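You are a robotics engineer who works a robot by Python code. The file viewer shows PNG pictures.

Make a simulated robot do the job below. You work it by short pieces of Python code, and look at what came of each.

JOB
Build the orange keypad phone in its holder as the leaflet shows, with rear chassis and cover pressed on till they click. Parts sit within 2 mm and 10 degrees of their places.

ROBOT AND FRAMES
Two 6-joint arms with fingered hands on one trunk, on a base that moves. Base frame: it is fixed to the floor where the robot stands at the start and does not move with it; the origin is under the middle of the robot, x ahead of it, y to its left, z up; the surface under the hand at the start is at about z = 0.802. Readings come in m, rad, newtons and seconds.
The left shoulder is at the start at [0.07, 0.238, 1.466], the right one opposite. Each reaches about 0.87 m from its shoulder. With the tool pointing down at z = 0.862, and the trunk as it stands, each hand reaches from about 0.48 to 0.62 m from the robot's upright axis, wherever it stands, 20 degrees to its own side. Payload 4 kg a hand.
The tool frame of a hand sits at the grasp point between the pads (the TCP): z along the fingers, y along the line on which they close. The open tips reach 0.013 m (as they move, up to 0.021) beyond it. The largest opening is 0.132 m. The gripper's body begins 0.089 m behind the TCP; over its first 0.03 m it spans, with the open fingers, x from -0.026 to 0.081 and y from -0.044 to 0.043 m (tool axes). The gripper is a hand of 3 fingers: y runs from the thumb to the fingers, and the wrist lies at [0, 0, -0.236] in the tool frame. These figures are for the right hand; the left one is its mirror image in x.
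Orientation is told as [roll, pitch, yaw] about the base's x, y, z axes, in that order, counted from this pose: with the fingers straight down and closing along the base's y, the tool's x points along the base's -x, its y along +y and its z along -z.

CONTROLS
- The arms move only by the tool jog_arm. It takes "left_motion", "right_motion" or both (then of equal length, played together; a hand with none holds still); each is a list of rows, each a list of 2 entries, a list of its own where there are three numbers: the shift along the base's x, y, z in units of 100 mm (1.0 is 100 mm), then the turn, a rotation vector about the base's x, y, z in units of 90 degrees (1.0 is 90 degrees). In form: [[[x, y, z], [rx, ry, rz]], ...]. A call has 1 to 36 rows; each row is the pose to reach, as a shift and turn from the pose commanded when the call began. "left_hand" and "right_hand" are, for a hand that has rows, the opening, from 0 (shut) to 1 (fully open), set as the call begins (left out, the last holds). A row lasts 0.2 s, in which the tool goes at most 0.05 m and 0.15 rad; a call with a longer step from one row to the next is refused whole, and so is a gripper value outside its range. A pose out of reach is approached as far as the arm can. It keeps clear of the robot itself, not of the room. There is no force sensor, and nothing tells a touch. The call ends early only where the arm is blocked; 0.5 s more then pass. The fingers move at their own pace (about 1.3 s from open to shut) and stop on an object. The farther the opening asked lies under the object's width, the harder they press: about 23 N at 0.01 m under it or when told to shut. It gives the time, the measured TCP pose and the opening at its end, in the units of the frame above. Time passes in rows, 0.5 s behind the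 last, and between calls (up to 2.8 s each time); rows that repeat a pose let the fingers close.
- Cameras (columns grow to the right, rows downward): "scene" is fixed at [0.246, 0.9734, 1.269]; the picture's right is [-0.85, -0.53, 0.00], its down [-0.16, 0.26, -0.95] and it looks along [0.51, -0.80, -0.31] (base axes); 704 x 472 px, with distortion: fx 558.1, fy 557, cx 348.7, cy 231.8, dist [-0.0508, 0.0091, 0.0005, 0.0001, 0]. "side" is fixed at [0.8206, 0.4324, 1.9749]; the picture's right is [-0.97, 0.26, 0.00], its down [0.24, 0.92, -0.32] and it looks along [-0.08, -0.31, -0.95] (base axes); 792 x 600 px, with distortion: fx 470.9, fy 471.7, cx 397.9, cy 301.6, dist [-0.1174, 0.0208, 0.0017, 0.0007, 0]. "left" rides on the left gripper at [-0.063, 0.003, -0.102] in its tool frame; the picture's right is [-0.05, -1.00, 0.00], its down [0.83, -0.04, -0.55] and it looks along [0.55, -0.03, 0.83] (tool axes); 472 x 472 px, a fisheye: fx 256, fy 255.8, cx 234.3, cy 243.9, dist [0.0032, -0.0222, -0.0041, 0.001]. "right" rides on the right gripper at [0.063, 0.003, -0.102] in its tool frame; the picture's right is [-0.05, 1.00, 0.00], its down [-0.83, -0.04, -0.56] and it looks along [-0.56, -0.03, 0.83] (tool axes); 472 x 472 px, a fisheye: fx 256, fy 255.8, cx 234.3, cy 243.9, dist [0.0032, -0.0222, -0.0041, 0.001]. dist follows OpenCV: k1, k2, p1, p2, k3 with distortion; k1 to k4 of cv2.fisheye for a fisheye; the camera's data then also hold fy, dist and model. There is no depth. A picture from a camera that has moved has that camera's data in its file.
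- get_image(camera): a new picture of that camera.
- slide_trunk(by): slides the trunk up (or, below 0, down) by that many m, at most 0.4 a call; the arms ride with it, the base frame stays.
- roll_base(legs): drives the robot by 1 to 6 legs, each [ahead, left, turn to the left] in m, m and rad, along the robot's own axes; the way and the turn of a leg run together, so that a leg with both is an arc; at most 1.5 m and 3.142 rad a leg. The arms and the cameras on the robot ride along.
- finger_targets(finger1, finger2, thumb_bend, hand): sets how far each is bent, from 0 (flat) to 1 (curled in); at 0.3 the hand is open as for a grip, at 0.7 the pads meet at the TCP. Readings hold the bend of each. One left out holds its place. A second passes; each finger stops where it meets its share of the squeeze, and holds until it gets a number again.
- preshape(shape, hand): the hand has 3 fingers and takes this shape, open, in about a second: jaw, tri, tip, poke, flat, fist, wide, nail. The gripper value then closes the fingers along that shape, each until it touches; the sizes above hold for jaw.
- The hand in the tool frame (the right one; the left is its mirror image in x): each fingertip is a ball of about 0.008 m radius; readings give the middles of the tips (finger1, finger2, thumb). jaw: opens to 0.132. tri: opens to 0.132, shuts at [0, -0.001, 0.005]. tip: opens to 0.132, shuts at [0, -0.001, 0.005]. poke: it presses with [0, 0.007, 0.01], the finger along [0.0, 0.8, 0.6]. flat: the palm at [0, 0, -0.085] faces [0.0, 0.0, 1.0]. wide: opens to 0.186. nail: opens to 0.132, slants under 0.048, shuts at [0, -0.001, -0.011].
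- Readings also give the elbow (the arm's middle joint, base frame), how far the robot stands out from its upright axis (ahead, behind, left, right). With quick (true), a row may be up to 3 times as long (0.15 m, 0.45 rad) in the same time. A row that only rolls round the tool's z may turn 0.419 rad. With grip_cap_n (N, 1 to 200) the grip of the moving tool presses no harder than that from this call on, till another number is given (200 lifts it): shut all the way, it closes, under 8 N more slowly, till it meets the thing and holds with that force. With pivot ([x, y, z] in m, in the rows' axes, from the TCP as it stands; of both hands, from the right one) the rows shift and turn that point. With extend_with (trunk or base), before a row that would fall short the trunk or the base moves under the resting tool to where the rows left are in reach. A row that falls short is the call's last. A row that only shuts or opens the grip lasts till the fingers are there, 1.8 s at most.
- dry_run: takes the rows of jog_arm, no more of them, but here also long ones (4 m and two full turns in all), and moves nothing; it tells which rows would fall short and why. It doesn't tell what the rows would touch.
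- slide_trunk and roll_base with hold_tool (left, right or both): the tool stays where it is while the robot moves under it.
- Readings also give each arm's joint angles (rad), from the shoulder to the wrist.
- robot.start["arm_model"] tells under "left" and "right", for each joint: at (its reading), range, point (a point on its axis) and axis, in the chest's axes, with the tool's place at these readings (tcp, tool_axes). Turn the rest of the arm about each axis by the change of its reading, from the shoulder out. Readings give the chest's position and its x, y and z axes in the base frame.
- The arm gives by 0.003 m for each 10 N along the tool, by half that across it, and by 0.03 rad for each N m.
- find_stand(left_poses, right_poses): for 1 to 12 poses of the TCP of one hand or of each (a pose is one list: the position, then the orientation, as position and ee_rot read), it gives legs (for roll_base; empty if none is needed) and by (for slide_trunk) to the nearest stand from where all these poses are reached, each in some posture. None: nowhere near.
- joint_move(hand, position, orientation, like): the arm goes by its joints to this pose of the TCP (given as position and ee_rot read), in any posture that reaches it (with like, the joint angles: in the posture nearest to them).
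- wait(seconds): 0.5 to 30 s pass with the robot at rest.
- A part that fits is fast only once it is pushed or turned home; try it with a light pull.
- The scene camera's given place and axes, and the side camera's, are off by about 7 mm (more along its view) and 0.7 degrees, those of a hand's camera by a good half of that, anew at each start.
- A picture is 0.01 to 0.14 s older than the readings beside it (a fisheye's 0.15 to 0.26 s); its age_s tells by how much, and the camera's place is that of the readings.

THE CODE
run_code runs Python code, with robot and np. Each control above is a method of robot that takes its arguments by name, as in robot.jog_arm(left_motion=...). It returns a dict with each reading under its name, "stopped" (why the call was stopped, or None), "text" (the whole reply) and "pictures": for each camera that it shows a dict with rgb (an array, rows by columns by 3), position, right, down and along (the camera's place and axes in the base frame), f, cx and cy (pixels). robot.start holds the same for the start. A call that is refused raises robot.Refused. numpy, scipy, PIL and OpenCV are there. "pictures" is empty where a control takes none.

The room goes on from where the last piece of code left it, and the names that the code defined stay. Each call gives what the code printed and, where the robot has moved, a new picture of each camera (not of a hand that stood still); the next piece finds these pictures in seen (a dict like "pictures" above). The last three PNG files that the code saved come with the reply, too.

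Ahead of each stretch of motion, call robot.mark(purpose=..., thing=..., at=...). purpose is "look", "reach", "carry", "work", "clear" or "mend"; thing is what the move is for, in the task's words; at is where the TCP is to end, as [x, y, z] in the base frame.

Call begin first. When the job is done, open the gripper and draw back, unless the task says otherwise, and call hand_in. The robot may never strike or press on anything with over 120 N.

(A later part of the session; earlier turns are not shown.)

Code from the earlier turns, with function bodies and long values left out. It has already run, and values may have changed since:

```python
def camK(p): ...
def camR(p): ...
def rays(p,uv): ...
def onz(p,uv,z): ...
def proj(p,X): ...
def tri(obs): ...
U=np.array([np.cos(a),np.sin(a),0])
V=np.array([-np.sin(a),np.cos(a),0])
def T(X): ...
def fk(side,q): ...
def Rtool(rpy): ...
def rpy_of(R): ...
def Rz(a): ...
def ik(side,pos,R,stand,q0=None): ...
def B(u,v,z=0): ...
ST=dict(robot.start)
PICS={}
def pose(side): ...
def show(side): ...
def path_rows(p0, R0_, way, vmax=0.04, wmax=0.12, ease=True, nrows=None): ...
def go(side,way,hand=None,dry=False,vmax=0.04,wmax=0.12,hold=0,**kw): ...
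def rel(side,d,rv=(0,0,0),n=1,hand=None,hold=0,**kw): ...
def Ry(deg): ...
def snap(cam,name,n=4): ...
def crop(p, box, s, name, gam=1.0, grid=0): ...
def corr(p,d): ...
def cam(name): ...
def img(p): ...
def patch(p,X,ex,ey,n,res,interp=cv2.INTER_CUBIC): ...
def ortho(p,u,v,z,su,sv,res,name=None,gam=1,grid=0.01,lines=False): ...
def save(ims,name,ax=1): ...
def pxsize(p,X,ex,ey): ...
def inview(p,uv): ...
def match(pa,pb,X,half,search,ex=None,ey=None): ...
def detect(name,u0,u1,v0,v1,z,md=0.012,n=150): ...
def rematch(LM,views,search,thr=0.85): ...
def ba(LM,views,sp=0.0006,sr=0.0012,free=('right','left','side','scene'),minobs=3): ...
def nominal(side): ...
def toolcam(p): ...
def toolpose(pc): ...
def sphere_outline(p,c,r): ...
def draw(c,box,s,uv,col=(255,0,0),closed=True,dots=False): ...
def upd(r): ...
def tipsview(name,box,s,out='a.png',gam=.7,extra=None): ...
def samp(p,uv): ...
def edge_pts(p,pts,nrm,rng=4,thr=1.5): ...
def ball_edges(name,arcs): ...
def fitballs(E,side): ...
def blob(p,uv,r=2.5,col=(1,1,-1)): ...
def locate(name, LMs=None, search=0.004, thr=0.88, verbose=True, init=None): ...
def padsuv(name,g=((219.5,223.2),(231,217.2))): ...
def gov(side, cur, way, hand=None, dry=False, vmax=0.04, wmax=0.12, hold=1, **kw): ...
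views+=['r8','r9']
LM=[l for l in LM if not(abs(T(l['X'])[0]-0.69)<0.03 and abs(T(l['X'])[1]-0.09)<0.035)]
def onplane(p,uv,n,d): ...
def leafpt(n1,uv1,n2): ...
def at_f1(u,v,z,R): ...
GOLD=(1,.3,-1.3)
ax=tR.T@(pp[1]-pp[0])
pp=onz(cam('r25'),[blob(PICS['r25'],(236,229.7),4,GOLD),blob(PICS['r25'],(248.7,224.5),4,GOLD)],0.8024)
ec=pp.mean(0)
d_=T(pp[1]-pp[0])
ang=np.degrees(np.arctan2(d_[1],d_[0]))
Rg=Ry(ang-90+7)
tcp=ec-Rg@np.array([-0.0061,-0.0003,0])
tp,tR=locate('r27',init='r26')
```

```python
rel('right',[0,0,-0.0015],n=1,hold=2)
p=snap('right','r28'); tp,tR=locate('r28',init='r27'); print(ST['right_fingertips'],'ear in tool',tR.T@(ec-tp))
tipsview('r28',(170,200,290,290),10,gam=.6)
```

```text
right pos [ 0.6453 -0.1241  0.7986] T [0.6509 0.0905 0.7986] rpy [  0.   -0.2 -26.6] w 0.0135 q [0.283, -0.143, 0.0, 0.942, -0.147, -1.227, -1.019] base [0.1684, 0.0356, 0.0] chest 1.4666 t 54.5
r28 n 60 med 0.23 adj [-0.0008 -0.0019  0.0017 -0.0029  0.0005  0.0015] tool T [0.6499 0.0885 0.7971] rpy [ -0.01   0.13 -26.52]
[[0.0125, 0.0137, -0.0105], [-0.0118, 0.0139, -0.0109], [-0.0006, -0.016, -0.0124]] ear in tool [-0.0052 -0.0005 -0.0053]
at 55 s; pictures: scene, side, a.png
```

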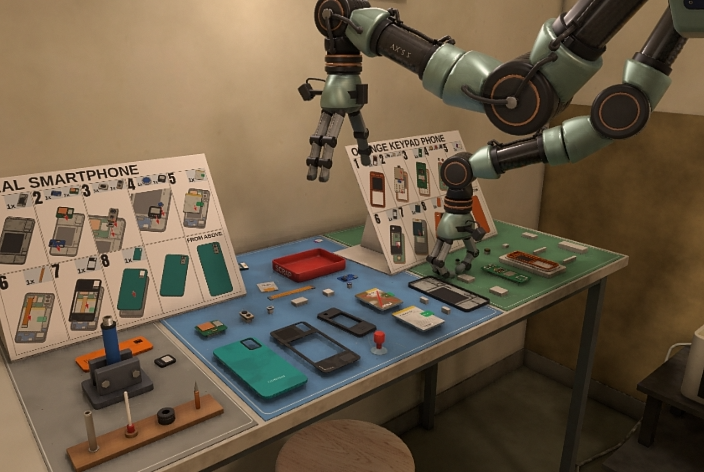

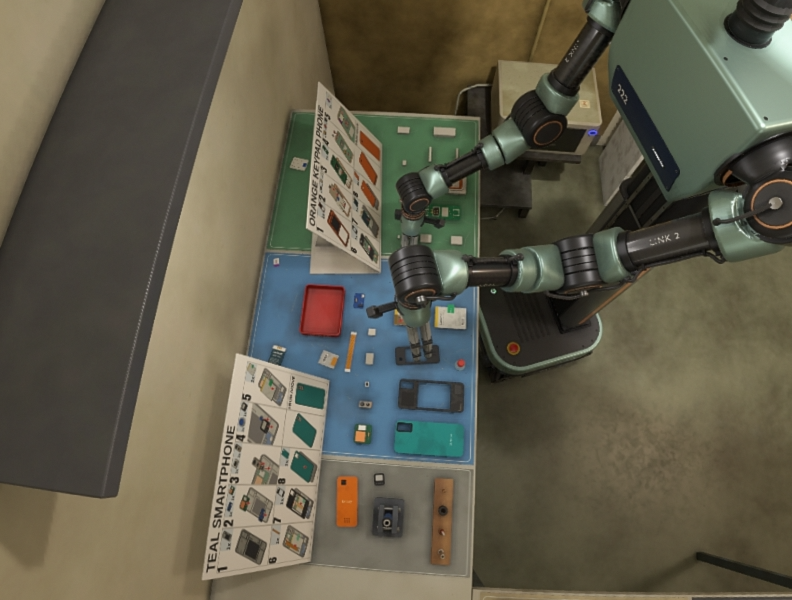

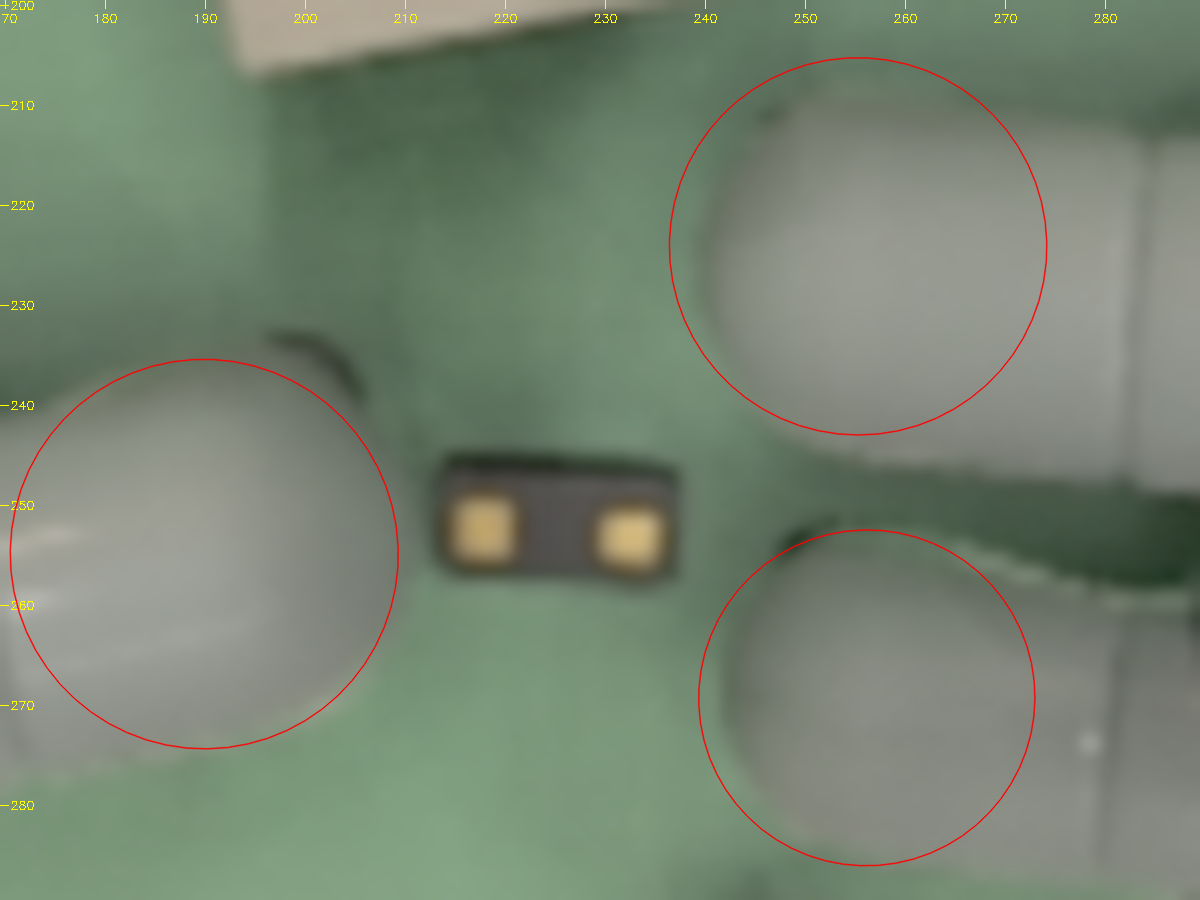

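```python
rel('right',[0,0,0],hand=0.0,grip_cap_n=3,hold=5)
p=snap('right','r29'); tp,tR=locate('r29',init='r28'); print(ST['right_fingertips'],'ear in tool',tR.T@(ec-tp))
tipsview('r29',(170,200,290,290),10,gam=.6)
```

```text
right pos [ 0.6446 -0.1239  0.7987] T [0.6501 0.0904 0.7987] rpy [  0.   -0.2 -26.6] w 0.0045 q [0.281, -0.143, 0.0, 0.944, -0.147, -1.227, -1.019] base [0.1684, 0.0356, 0.0] chest 1.4666 t 55.9
r29 n 61 med 0.2 adj [-0.0006 -0.002   0.0017 -0.002   0.0005  0.0017] tool T [0.6496 0.0887 0.7972] rpy [  0.     0.06 -26.52]
[[0.0119, 0.0077, -0.0117], [-0.0122, 0.0107, -0.0112], [0.0003, -0.0123, -0.0112]] ear in tool [-0.0056 -0.0006 -0.0052]
at 56 s; pictures: scene, right, side, a.png
```

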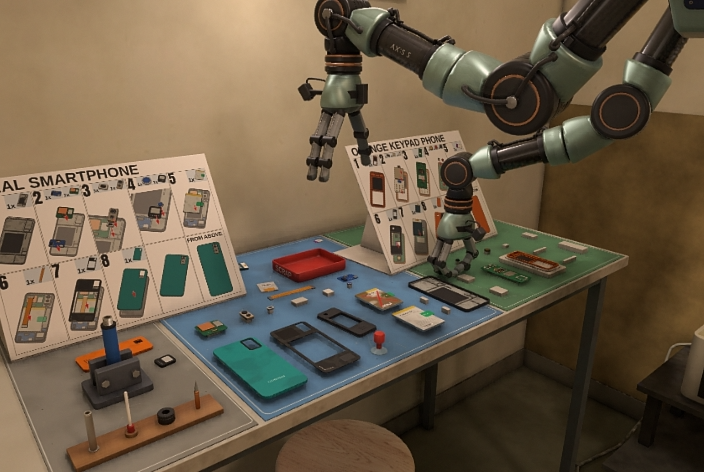

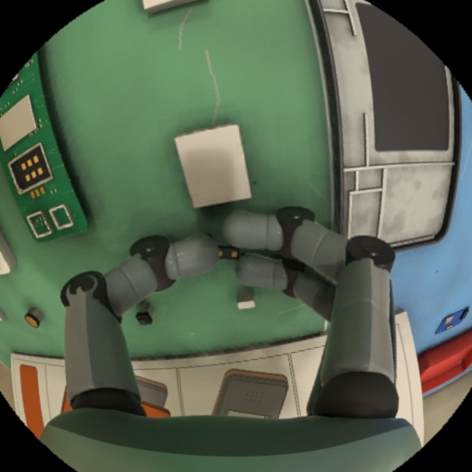

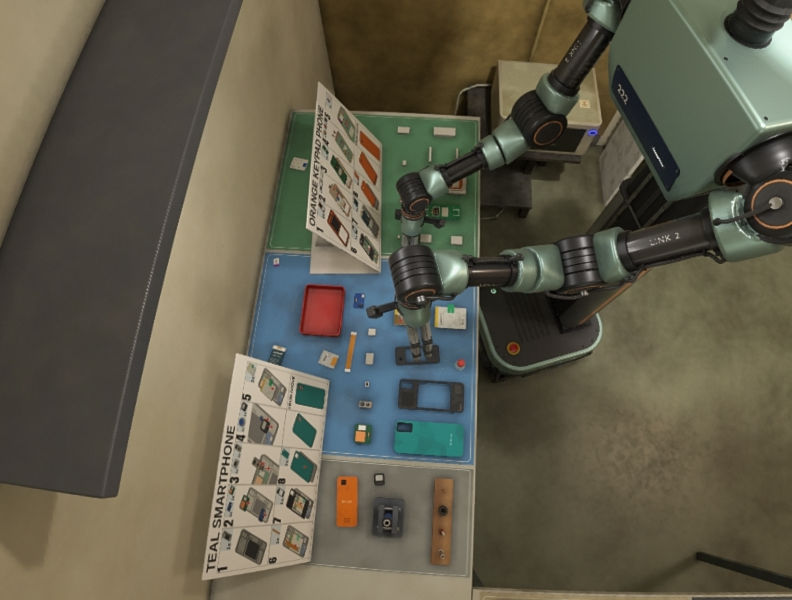

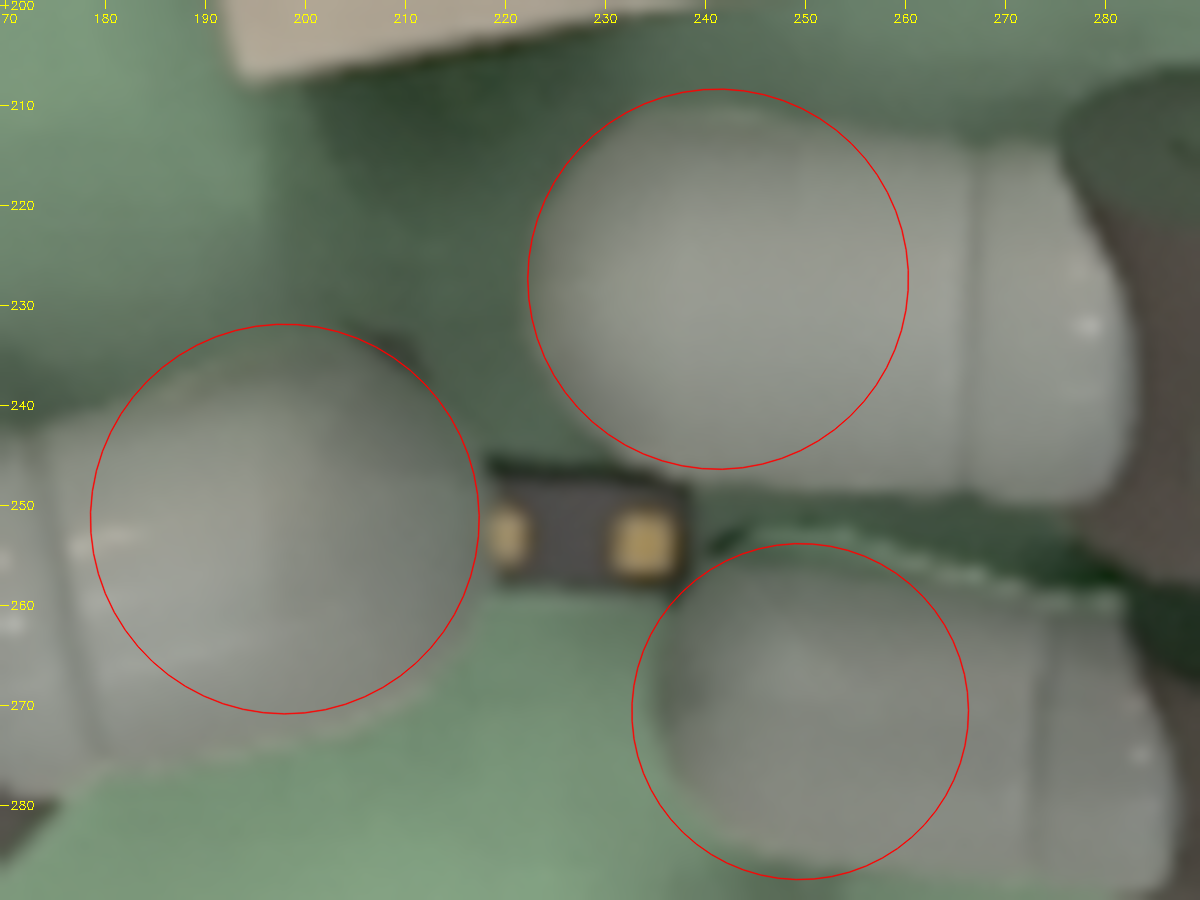

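```python
robot.mark(purpose='carry',thing='earpiece',at=B(0.615,-0.093,0.813).tolist())
print(blob(PICS['r29'],(234,254),4,GOLD))
rel('right',[0,0,0.006],n=3,hold=2)
p=snap('right','r30'); tp,tR=locate('r30',init='r29'); print(ST['right_fingertips'],blob(PICS['r30'],(234,254),4,GOLD))
tipsview('r30',(170,200,290,290),10,gam=.6)
```

```text
[233.9367 253.9568]
right pos [ 0.6452 -0.1231  0.8037] T [0.6504 0.0914 0.8037] rpy [  0.   -0.1 -26.6] w 0.0047 q [0.272, -0.145, 0.0, 0.972, -0.148, -1.248, -1.023] base [0.1684, 0.0356, 0.0] chest 1.4666 t 57.0
r30 n 66 med 0.19 adj [-0.0016 -0.0014  0.0014 -0.0005 -0.0026  0.0017] tool T [0.6498 0.0888 0.8019] rpy [ -0.02   0.08 -26.54]
[[0.0119, 0.0077, -0.0117], [-0.0122, 0.0107, -0.0112], [0.0003, -0.0123, -0.0112]] [233.8743 253.7043]
at 57 s; pictures: scene, right, side, a.png
```

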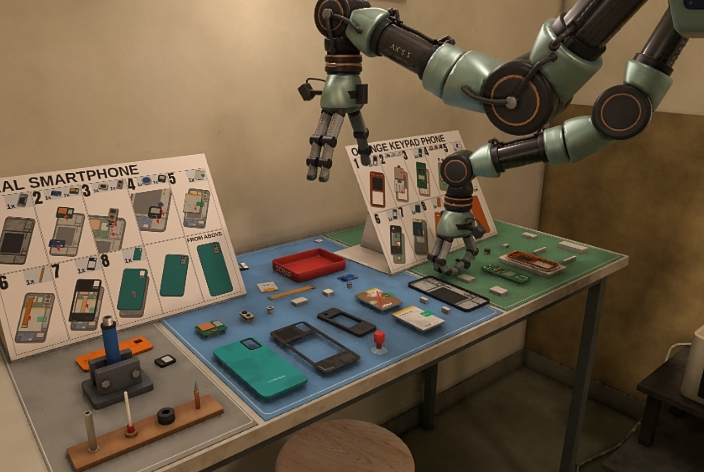

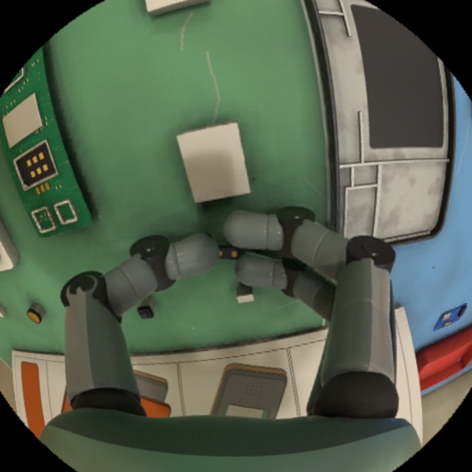

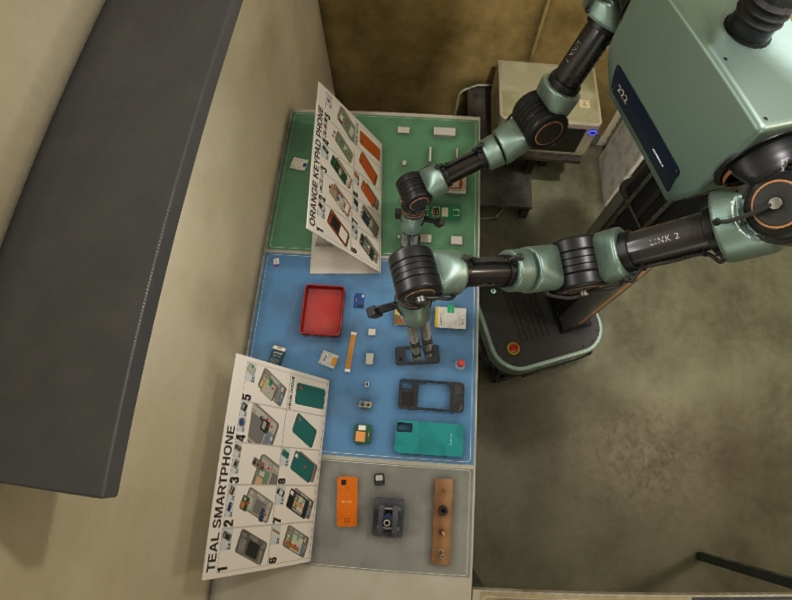

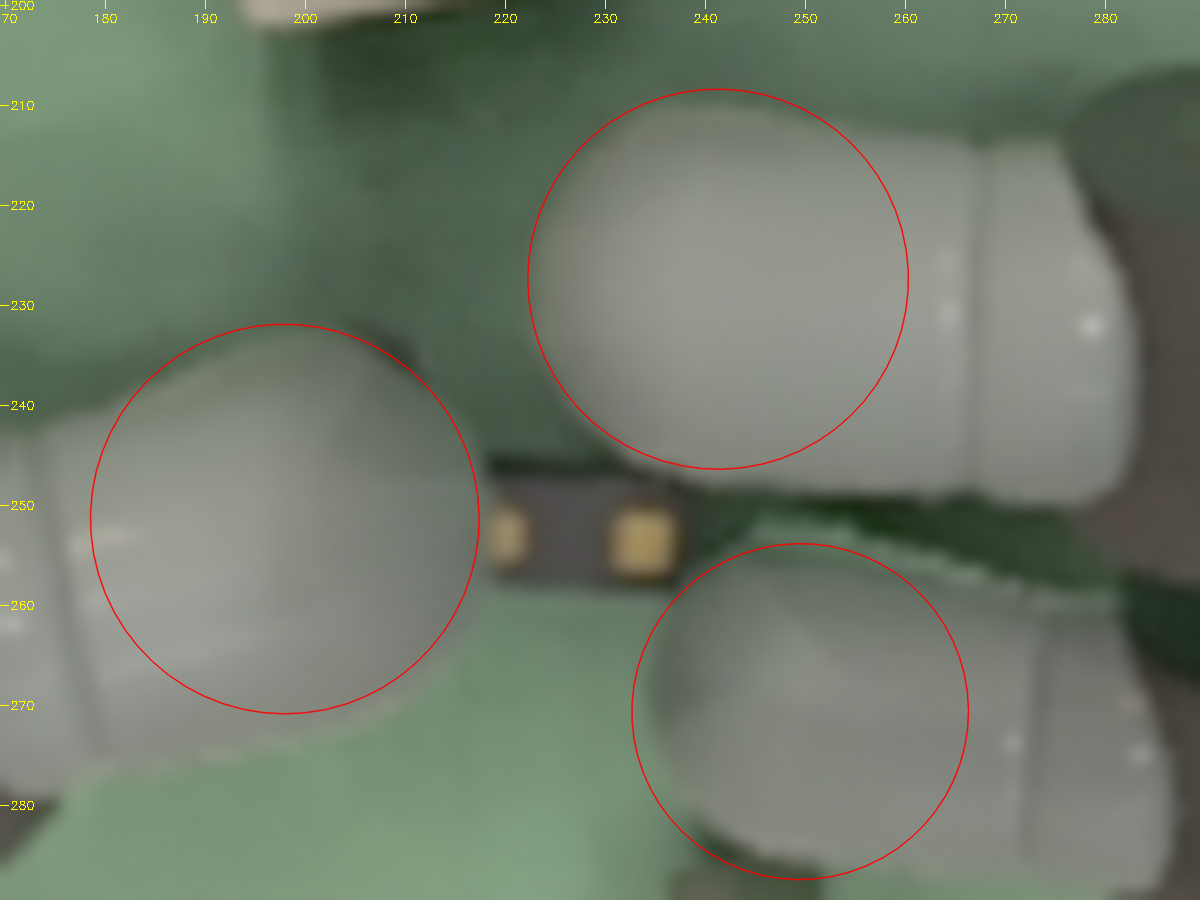

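```python
Rg=Ry(6.5)
gov('right',(tp,tR),[(tp+[0,0,0.02],tR),(B(0.655,0.0,0.835),Ry(0)),(B(0.652,-0.093,0.830),Rg)],vmax=0.022,hold=2)
p=snap('right','r31',6); tp,tR=locate('r31'); print(ST['right_fingertips'],blob(PICS['r31'],(234,254),4,GOLD))
crop(p,(130,60,330,290),6,'a.png',gam=.7,grid=10)
```

```text
right pos [ 0.5891 -0.2979  0.8327] T [ 0.6537 -0.0922  0.8327] rpy [  0.1  -0.1 -12.1] w 0.0047 q [0.04, 0.234, 0.0, 1.34, 0.239, -1.381, -1.414] base [0.1684, 0.0356, 0.0] chest 1.4653 t 59.7
r31 n 38 med 0.42 adj [-0.0025 -0.0016  0.0022  0.0004  0.     -0.0003] tool T [ 0.6536 -0.0942  0.8302] rpy [  0.09  -0.19 -12.15]
[[0.0119, 0.0077, -0.0117], [-0.0122, 0.0107, -0.0112], [0.0003, -0.0123, -0.0112]] [233.6661 253.6578]
at 60 s; pictures: scene, right, side, a.png
```

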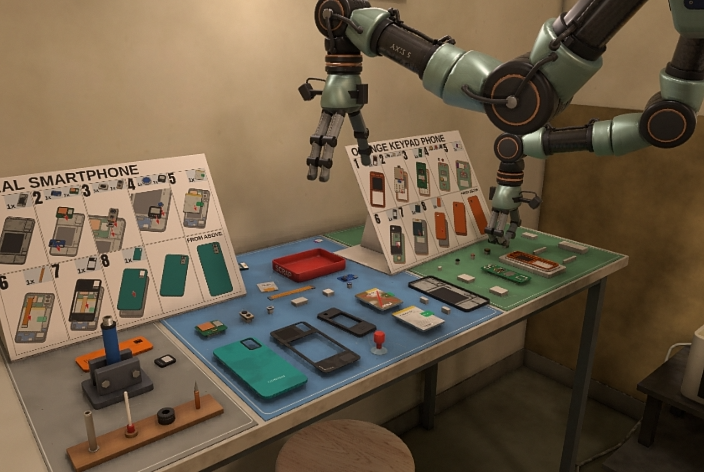

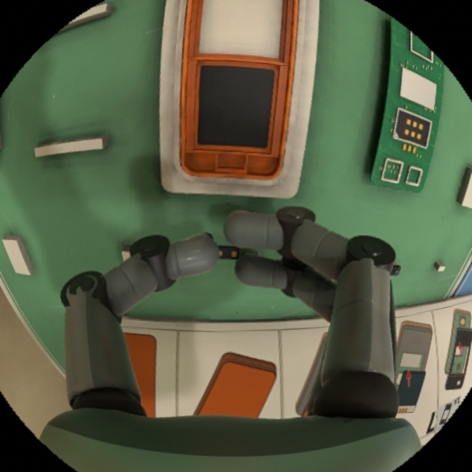

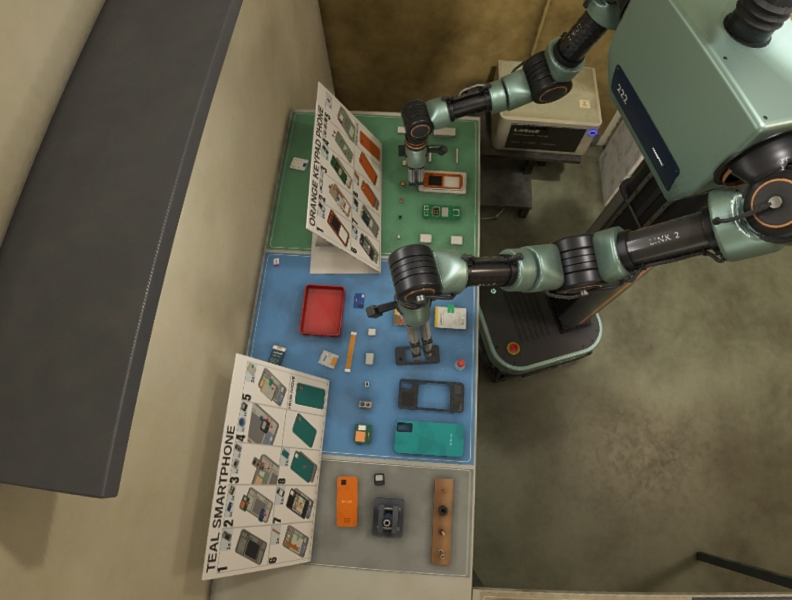

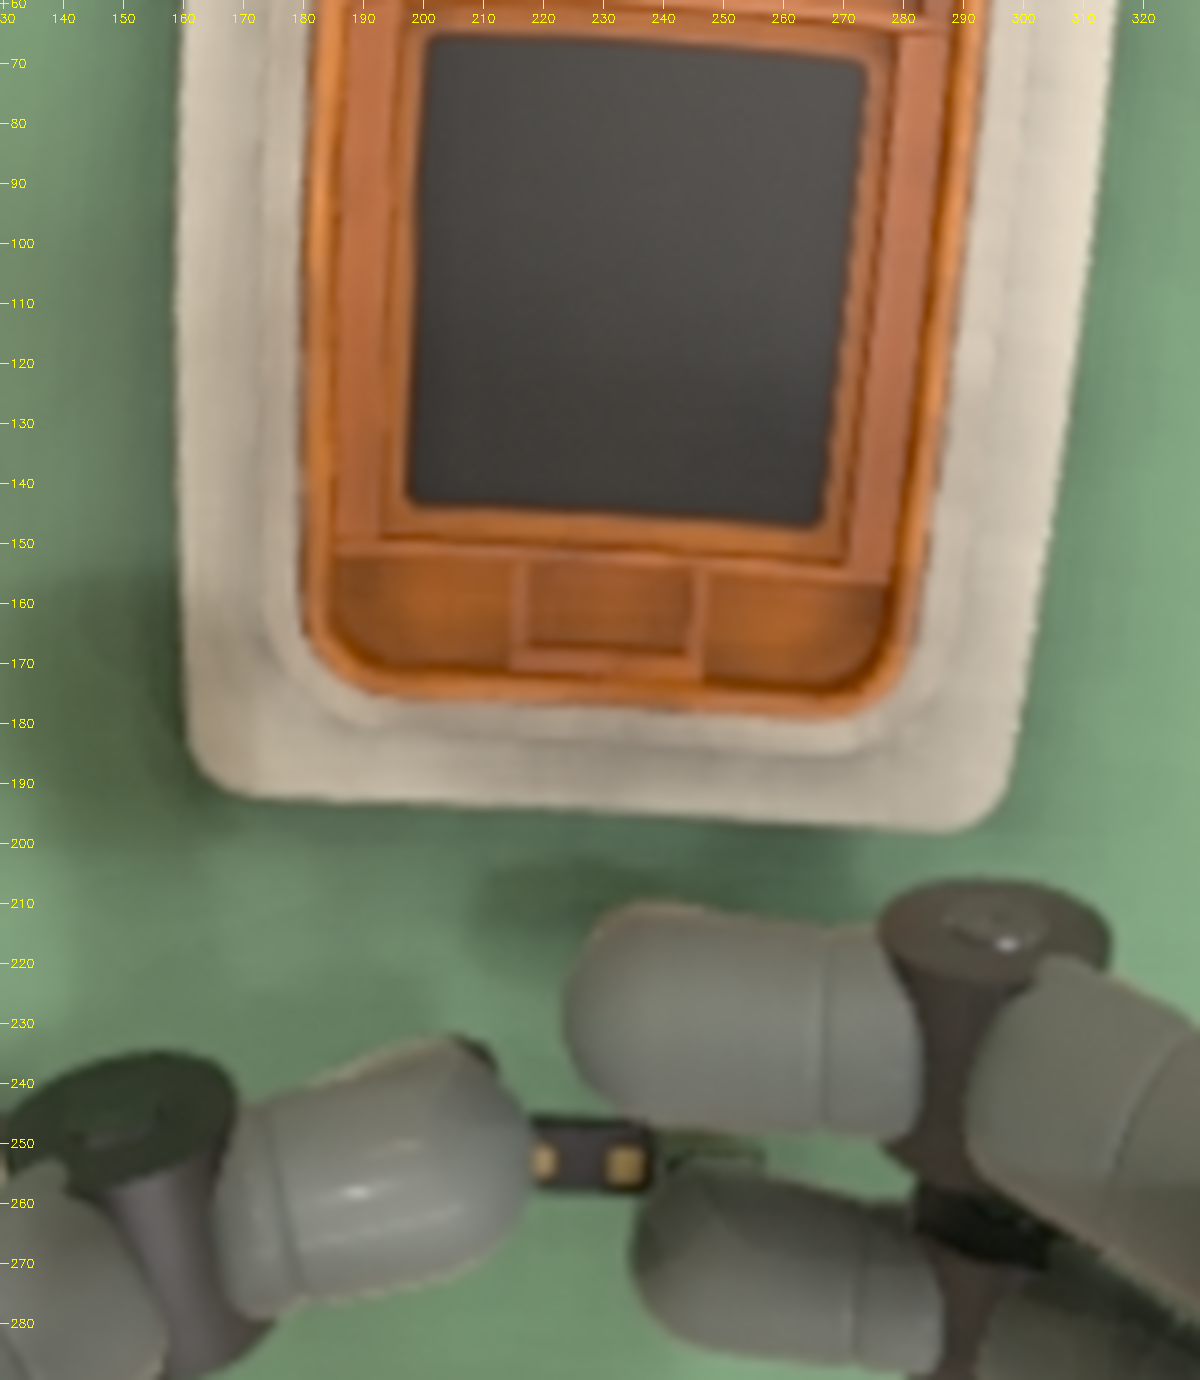

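```python
CMD=[]
_jog=robot.jog_arm
def jog(**a):
    r=robot.jog_arm(**a)
    for s in('left','right'):
        if s+'_motion' in a: CMD.append((s,r['time'],a[s+'_motion']))
    return upd(r)
def rel(side,d,rv=(0,0,0),n=1,hand=None,hold=0,**kw):
    rows=[[(np.array(d)*(i+1)/n/0.1).tolist(),(np.array(rv)*(i+1)/n/(np.pi/2)).tolist()] for i in range(n)]; rows+=[rows[-1]]*hold
    a={side+'_motion':rows}
    if hand is not None: a[side+'_hand']=hand
    r=jog(**a,**kw); show(side); return r
def gov(side,cur,way,hand=None,dry=False,vmax=0.04,wmax=0.12,hold=1,**kw):
    rows=path_rows(cur[0],cur[1],way,vmax,wmax); rows+=[rows[-1]]*hold
    a={side+'_motion':rows}
    if dry:
        r=robot.dry_run(**a); print(len(rows),'rows:',r['text'][:600]); return r
    if hand is not None: a[side+'_hand']=hand
    r=jog(**a,**kw); show(side); return r
def addlm(name,uvs,z,tag=None):
    out=[dict(ref=name,uv=np.array(u,float),X=onz(cam(name),u,z),obs={},tag=tag) for u in uvs]; LM.extend(out); return out
HL=addlm('r31',[(200.5,65.5),(274,70),(197,143.5),(266.5,147.5)],0.8106,'win')+addlm('r31',[(163,190),(295,196)],0.8085,'holder')
new=detect('r31',0.54,0.66,-0.22,0.035,0.809,md=0.008,n=70); LM+=new
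new=detect('r27',0.55,0.70,-0.02,0.2,0.806,md=0.008,n=50); LM+=[l for l in new if np.linalg.norm(T(l['X'])[:2]-[0.655,0.088])>0.028 and not(T(l['X'])[0]>0.645 and 0.03<T(l['X'])[1]<0.17)]
views+=['r21','r27','r31']
rematch(LM,views,0.003); L_=ba(LM,views,sp=0.001,sr=0.004,free=())
for l in HL: print(l['tag'],T(l['X'])*1000,list(l['obs']))
save([ortho(cam('r31'),0.615,-0.093,z,0.036,0.06,0.00008,grid=0.002,gam=.8) for z in(0.8132,)]+[ortho(cam('r3b'),0.615,-0.093,0.8132,0.036,0.06,0.00008,grid=0.002,gam=.8)],'a.png',0)
```

```text
start_right 168 0.15
r1 217 0.14
r2 255 0.11
r3b 215 0.1
start_left 182 0.17
l3 119 0.14
start_side 179 0.2
start_scene 70 0.18
r4 119 0.07
r8 114 0.07
r9 89 0.16
r21 137 0.09
r27 94 0.13
r31 76 0.11
  adj start_right [-0.0004  0.0002  0.0007 -0.001   0.0026  0.0011]
  adj r1 [-0.001  -0.0008 -0.0004 -0.0001  0.003  -0.    ]
  adj r2 [ 0.0004  0.0005  0.0021 -0.0002  0.0014  0.0026]
  adj r3b [-0.0011 -0.0006  0.0007 -0.0003  0.0003  0.0017]
  adj start_left [-0.0005 -0.     -0.0009  0.0016 -0.0003 -0.0004]
  adj l3 [-0.0008  0.0003  0.0001 -0.002  -0.0016 -0.0003]
  adj r4 [-0.0011 -0.0016  0.0003  0.0001  0.0013  0.0004]
  adj r8 [-0.0004 -0.0014  0.0019  0.001   0.0028  0.0007]
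  adj r9 [-0.0007 -0.      0.0011 -0.0003 -0.0131  0.0161]
  adj r21 [-0.0006 -0.0005  0.0019  0.0002 -0.0004  0.0016]
  adj r27 [-0.0004 -0.0017  0.0016 -0.0029  0.0013  0.0018]
  adj r31 [-0.0023 -0.0013  0.002  -0.0005  0.0001 -0.0002]
win [ 573.9253 -109.9195  811.8247] ['r31', 'start_right', 'r1', 'r2', 'r3b', 'start_left', 'l3', 'start_side', 'r21']
win [573.9414 -76.9431 813.5498] ['r31', 'start_right', 'r1', 'r2', 'start_side']
win [ 612.0358 -110.0288  813.5279] ['r31', 'start_right', 'r1', 'r2', 'r3b', 'start_side']
win [612.1835 -76.9586 813.4829] ['r31', 'start_right', 'r1', 'r2']
holder [ 637.9421 -129.0816  811.1612] ['r31', 'start_right', 'r1', 'r2', 'r3b']
holder [637.833  -57.9742 810.1066] ['r31', 'start_right', 'r1', 'r2', 'r3b', 'r4', 'r8', 'r9']
at 60 s; pictures: a.png
```

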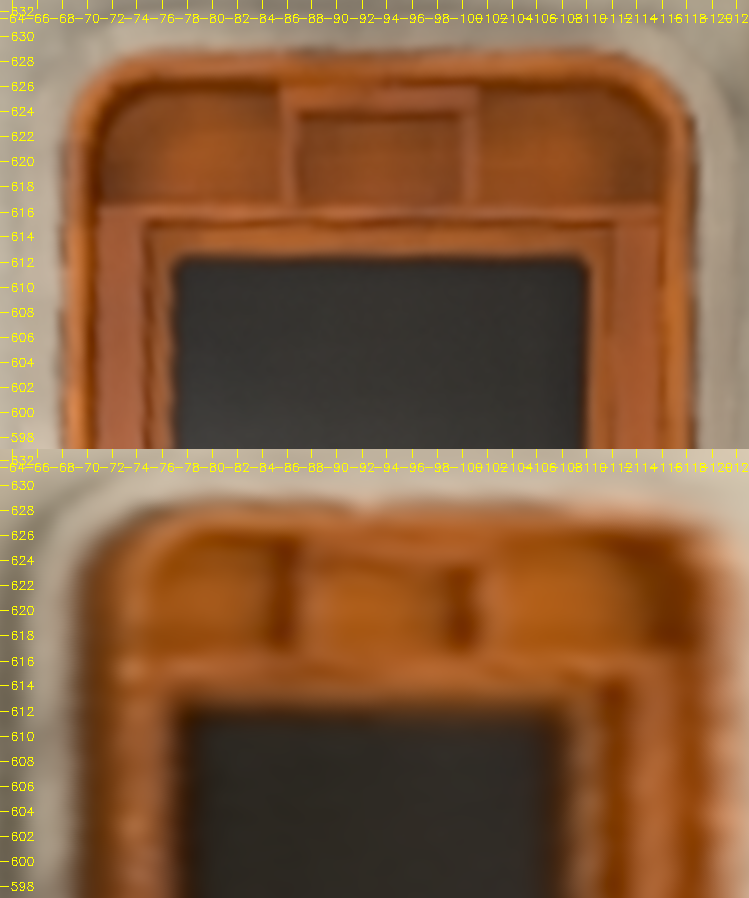

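```python
def edgeline(p,a,b,rng=2.0,n=12,thr=2):
    a=np.array(a,float); b=np.array(b,float); t=(b-a)/np.linalg.norm(b-a); nr=np.array([-t[1],t[0]])
    pts=a+(b-a)*np.linspace(0,1,n)[:,None]; return edge_pts(p,pts,np.tile(nr,(n,1)),rng,thr)
ez=np.array([0,0,1.])
def ear_in_tool(name):
    p=PICS[name]; q=toolcam(p); pad=onplane(q,[blob(p,(233.8,253.7),4,GOLD)],ez,-0.00515)[0]
    far=onplane(q,edgeline(p,(221,258),(234,258.5)),ez,-0.005); near=onplane(q,edgeline(p,(219.5,245.3),(230,245.8)),ez,-0.0029)
    sl=[np.polyfit(e[:,1],e[:,0],1) for e in(far,near)]; al=np.arctan(sl[0][0]*.6+sl[1][0]*.4); e=np.array([np.sin(al),np.cos(al),0])
    c=pad-e*0.00355; print('pad centre',c*1000,'edges x at centre',[np.polyval(s,c[1])*1000 for s in sl],'angles',[np.degrees(np.arctan(s[0])) for s in sl]); return c,al
for n in('r29','r30','r31'): c_,al=ear_in_tool(n)
tp,tR=toolpose(cam('r31'))
pocket=B(0.61995,-0.0934,0.8145); Rg=Ry(-np.degrees(al))
tcp=pocket-Rg@c_; tcp[2]=0.8185
gov('right',(tp,tR),[(tcp+[0,0,0.006],Rg),(tcp,Rg)],vmax=0.01,hold=3)
p=snap('right','r32',6); tp,tR=locate('r32',init='r31'); c_,al=ear_in_tool('r32'); print('ear at',T(tp+tR@c_)*1000)
crop(p,(130,100,330,300),6,'a.png',gam=.7,grid=10)
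```

```text
pad centre [-5.9615  0.0898 -5.15  ] edges x at centre [np.float64(-9.238187807920712), np.float64(-2.7453697506127557)] angles [np.float64(-5.3898884192937295), np.float64(-7.012733173606336)]
pad centre [-5.2991  0.1603 -5.15  ] edges x at centre [np.float64(-9.158872899651461), np.float64(-3.332131082196659)] angles [np.float64(-8.029896305676933), np.float64(-23.358878544665995)]
pad centre [-5.6634 -0.0165 -5.15  ] edges x at centre [np.float64(-9.064702933141676), np.float64(-2.680006058729281)] angles [np.float64(-6.720148212726018), np.float64(-9.640094566058483)]
right pos [ 0.55   -0.2837  0.8195] T [ 0.6121 -0.0913  0.8195] rpy [  0.1  -0.1 -11.2] w 0.0047 q [-0.075, 0.215, 0.0, 1.431, 0.22, -1.356, -1.408] base [0.1684, 0.0356, 0.0] chest 1.4653 t 62.0
r32 n 68 med 0.27 adj [-0.0018 -0.0011  0.0014 -0.0025  0.0014  0.0018] tool T [ 0.6124 -0.0937  0.8183] rpy [ -0.1    0.15 -11.13]
pad centre [-5.4454 -0.0049 -5.15  ] edges x at centre [np.float64(-9.142239326035806), np.float64(-3.3784292070196584)] angles [np.float64(-2.4004841110553437), np.float64(-24.718331490152686)]
ear at [617.7656 -92.9958 823.454 ]
at 62 s; pictures: scene, right, side, a.png
```

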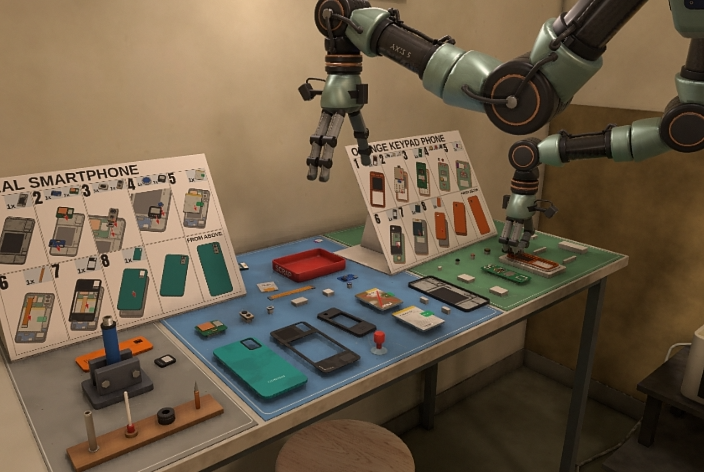

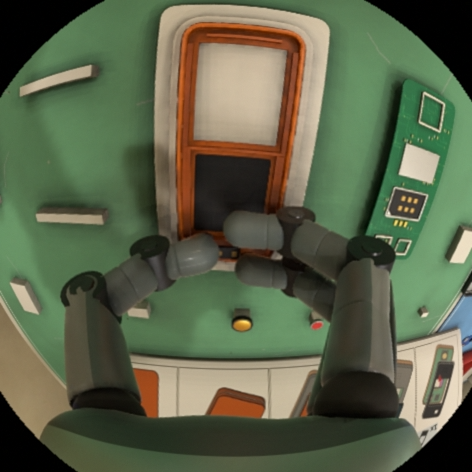

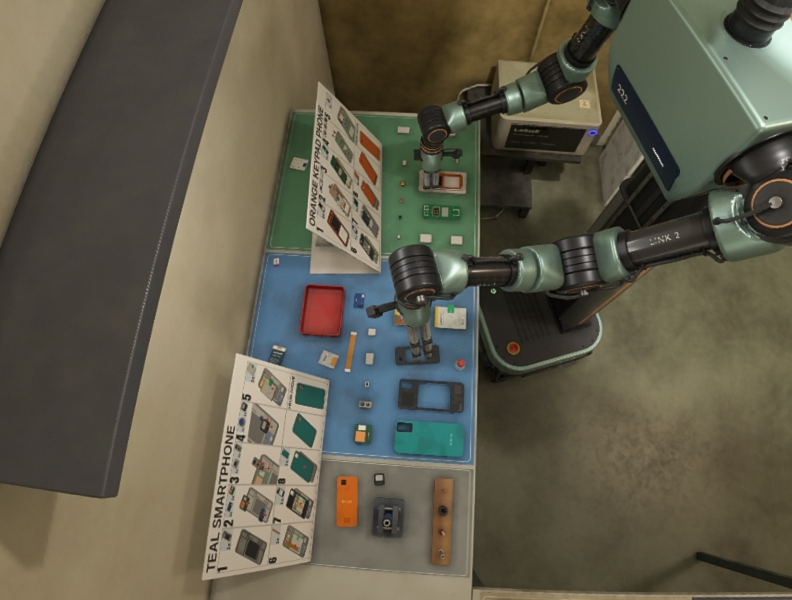

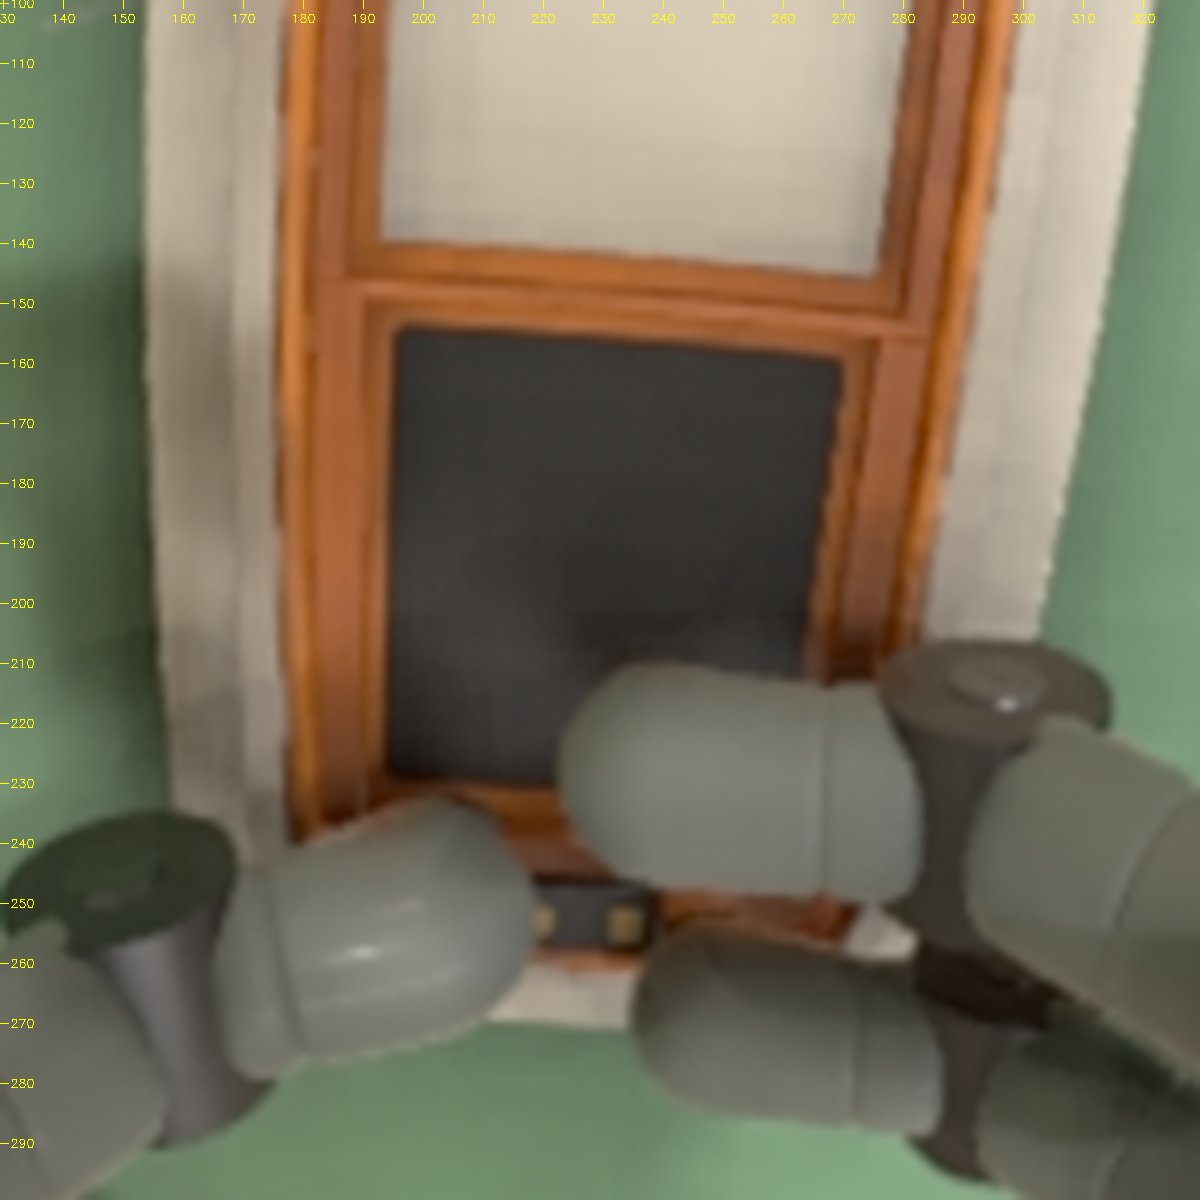

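```python
new=detect('r32',0.49,0.60,-0.22,0.035,0.811,md=0.007,n=70); LM+=new
views+=['r32']
rematch(LM,views,0.002); L_=ba(LM,views,sp=0.001,sr=0.004,free=())
for l in HL: print(l['tag'],T(l['X'])*1000,list(l['obs']))
import matplotlib
```

```text
start_right 193 0.15
r1 242 0.14
r2 293 0.11
r3b 244 0.1
start_left 198 0.17
l3 120 0.15
start_side 194 0.21
start_scene 61 0.16
r4 125 0.08
r8 115 0.08
r9 106 0.18
r21 143 0.09
r27 100 0.12
r31 96 0.12
r32 88 0.1
  adj start_right [-0.0003  0.0003  0.0007 -0.0009  0.0028  0.0013]
  adj r1 [-0.0008 -0.0008 -0.0004  0.      0.0031  0.0001]
  adj r2 [ 0.0005  0.0006  0.002  -0.0002  0.0016  0.0028]
  adj r3b [-0.0011 -0.0007  0.0006  0.0001  0.0003  0.0019]
  adj start_left [-0.0006 -0.0001 -0.0009  0.0017 -0.0005 -0.0005]
  adj l3 [-0.0008  0.0003  0.0002 -0.0019 -0.0016 -0.0005]
  adj r4 [-0.001  -0.0016  0.0002  0.0007  0.0012  0.0005]
  adj r8 [-0.0004 -0.0015  0.0019  0.0016  0.0027  0.0008]
  adj r9 [-0.0009 -0.      0.001  -0.0003 -0.0137  0.016 ]
  adj r21 [-0.0006 -0.0006  0.0018  0.0005 -0.0004  0.0017]
  adj r27 [-0.0003 -0.0017  0.0016 -0.0024  0.0012  0.0019]
  adj r31 [-0.002  -0.0011  0.0019 -0.0012  0.001   0.0004]
  adj r32 [-0.0016 -0.0011  0.0014 -0.0017  0.0017  0.0026]
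win [ 573.8958 -109.9388  811.7743] ['r31', 'r1', 'r2', 'r3b', 'start_left', 'start_side', 'r21', 'r32']
win [573.993  -76.8485 813.7647] ['r31', 'start_right', 'r1', 'r2', 'r3b', 'start_left', 'l3', 'start_side', 'r9', 'r32']
win [ 612.0061 -109.8624  813.8796] ['r31', 'start_right', 'r1', 'r2', 'r3b', 'start_left', 'start_side']
win [612.1115 -76.8672 813.9338] ['r31', 'start_right', 'r1', 'r2', 'start_left', 'start_side']
holder [ 637.9753 -128.9717  811.2833] ['r31', 'start_right', 'r1', 'r2', 'r3b']
holder [637.8406 -57.8747 810.2272] ['r31', 'start_right', 'r1', 'r2', 'r3b', 'r4', 'r8', 'r9']
Traceback (most recent call last):
  File "code60", line 6, in <module>
    import matplotlib
ModuleNotFoundError: No module named 'matplotlib'
at 62 s; pictures: none, as the robot has not moved
```

```python
from scipy.signal import find_peaks
def profile(p,along,a0,a1,b0,b1,z,res=0.00005):
    a=np.arange(a0,a1,res); b=np.linspace(b0,b1,12)
    G=(a[None,:,None]*U+b[:,None,None]*V) if along=='u' else (a[None,:,None]*V+b[:,None,None]*U)
    I=samp(p,proj(p,G+[0,0,z])).mean(0); return a,I
def edges(p,along,a0,a1,b0,b1,z,thr=8):
    a,I=profile(p,along,a0,a1,b0,b1,z); g=np.gradient(I,a*1000,axis=0); m=np.linalg.norm(g,axis=1)
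    k,_=find_peaks(m,height=thr,prominence=thr/2); return [(round(a[i]*1000,2),int(np.sign(g[i].sum())*m[i])) for i in k]
for n in('r31','r32','r1','r2'):
    c=cam(n); print(n,'cam',T(c['position']).round(4))
    print(' divider',edges(c,'u',0.565,0.578,-0.103,-0.084,0.812))
    print(' top',edges(c,'u',0.608,0.642,-0.0985,-0.0955,0.812))
    print(' across',edges(c,'v',-0.132,-0.054,0.580,0.595,0.812))
print('pocket across',edges(cam('r31'),'v',-0.104,-0.083,0.618,0.622,0.8145,4))
print('pocket along',edges(cam('r31'),'u',0.611,0.631,-0.098,-0.089,0.8145,4))
save([ortho(cam(n),0.60,-0.093,0.812,0.085,0.06,0.0001,grid=0.005,gam=.7) for n in('r31','r32')],'a.png',1)
```

```text
r31 cam [ 0.5877 -0.0943  0.9357]
 divider [(np.float64(567.45), -147), (np.float64(569.5), 40), (np.float64(570.55), -128), (np.float64(571.3), 57), (np.float64(573.5), -119)]
 top [(np.float64(612.9), 126), (np.float64(614.95), -57), (np.float64(616.0), 71), (np.float64(616.7), -41), (np.float64(621.25), -11), (np.float64(623.65), -45), (np.float64(624.5), 73), (np.float64(626.35), -85), (np.float64(627.25), 81), (np.float64(629.65), 92), (np.float64(632.35), -50), (np.float64(633.25), 19), (np.float64(635.1), 11), (np.float64(637.35), 19), (np.float64(638.7), -118)]
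 across [(np.float64(-130.05), -18), (np.float64(-128.95), 202), (np.float64(-126.95), -11), (np.float64(-125.25), -17), (np.float64(-123.1), -18), (np.float64(-122.0), 41), (np.float64(-120.2), 15), (np.float64(-119.1), -186), (np.float64(-118.2), 120), (np.float64(-116.85), -93), (np.float64(-115.8), 66), (np.float64(-112.3), -61), (np.float64(-111.45), 39), (np.float64(-110.2), -124), (np.float64(-76.35), 113), (np.float64(-74.9), -84), (np.float64(-74.05), 116), (np.float64(-72.95), -12), (np.float64(-70.45), -113), (np.float64(-69.45), 130), (np.float64(-68.1), -68), (np.float64(-67.25), 151), (np.float64(-64.3), -17), (np.float64(-63.15), 13), (np.float64(-60.45), 12), (np.float64(-57.5), -204), (np.float64(-54.9), 8)]
r32 cam [ 0.5468 -0.0949  0.9238]
 divider [(np.float64(567.3), -136), (np.float64(569.65), -59), (np.float64(570.55), 63), (np.float64(571.55), -35), (np.float64(573.6), -113)]
 top [(np.float64(609.95), -8), (np.float64(613.05), 45), (np.float64(615.4), -18), (np.float64(617.9), 18), (np.float64(621.15), -24), (np.float64(622.8), 32), (np.float64(625.15), 22), (np.float64(627.95), -17), (np.float64(629.55), 20), (np.float64(631.55), 38), (np.float64(634.05), 24), (np.float64(638.05), -92)]
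 across [(np.float64(-130.05), -18), (np.float64(-128.9), 138), (np.float64(-127.65), -17), (np.float64(-122.85), -8), (np.float64(-121.95), 30), (np.float64(-120.3), 11), (np.float64(-119.0), -84), (np.float64(-118.1), 58), (np.float64(-116.65), -52), (np.float64(-115.7), 42), (np.float64(-112.1), -32), (np.float64(-110.1), -110), (np.float64(-76.2), 78), (np.float64(-74.8), -43), (np.float64(-73.8), 58), (np.float64(-72.8), -8), (np.float64(-70.3), -48), (np.float64(-69.05), 78), (np.float64(-67.0), 77), (np.float64(-62.55), 8), (np.float64(-58.65), 12), (np.float64(-57.5), -130)]
r1 cam [ 0.6565 -0.0701  1.1399]
 divider [(np.float64(567.35), -50), (np.float64(573.35), -29)]
 top [(np.float64(612.65), 39), (np.float64(615.4), -21), (np.float64(617.05), 9), (np.float64(623.25), 10), (np.float64(626.25), -22), (np.float64(628.45), 74), (np.float64(630.7), -26), (np.float64(633.0), 16), (np.float64(639.75), -92)]
 across [(np.float64(-129.0), 80), (np.float64(-125.05), -11), (np.float64(-119.05), -52), (np.float64(-109.95), -44), (np.float64(-76.15), 39), (np.float64(-67.5), 61), (np.float64(-64.8), -8), (np.float64(-61.8), 13), (np.float64(-56.95), -74)]
r2 cam [0.5965 0.0681 1.1356]
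 divider [(np.float64(567.4), -38), (np.float64(573.15), -33)]
 top [(np.float64(613.0), 39), (np.float64(616.8), -10), (np.float64(624.65), 19), (np.float64(627.1), -21), (np.float64(629.0), 59), (np.float64(634.35), 14), (np.float64(639.75), -56)]
 across [(np.float64(-128.8), 48), (np.float64(-119.4), -36), (np.float64(-116.2), 8), (np.float64(-110.15), -32), (np.float64(-76.7), 40), (np.float64(-71.45), -30), (np.float64(-68.7), 57), (np.float64(-65.6), -24), (np.float64(-62.65), 23), (np.float64(-56.25), -45)]
pocket across [(np.float64(-102.3), -4), (np.float64(-101.15), 30), (np.float64(-99.9), -40), (np.float64(-98.45), 6), (np.float64(-97.45), -4), (np.float64(-96.6), 5), (np.float64(-94.35), 5), (np.float64(-90.2), -8), (np.float64(-87.6), -9), (np.float64(-86.55), 51), (np.float64(-85.5), -33), (np.float64(-84.4), 5)]
pocket along [(np.float64(612.35), 119), (np.float64(614.35), -65), (np.float64(615.3), 91), (np.float64(616.15), -55), (np.float64(617.2), 5), (np.float64(618.2), -5), (np.float64(620.4), -11), (np.float64(622.85), -46), (np.float64(623.8), 65), (np.float64(625.55), -49), (np.float64(626.55), 49), (np.float64(628.7), 88)]
at 62 s; pictures: a.png
```

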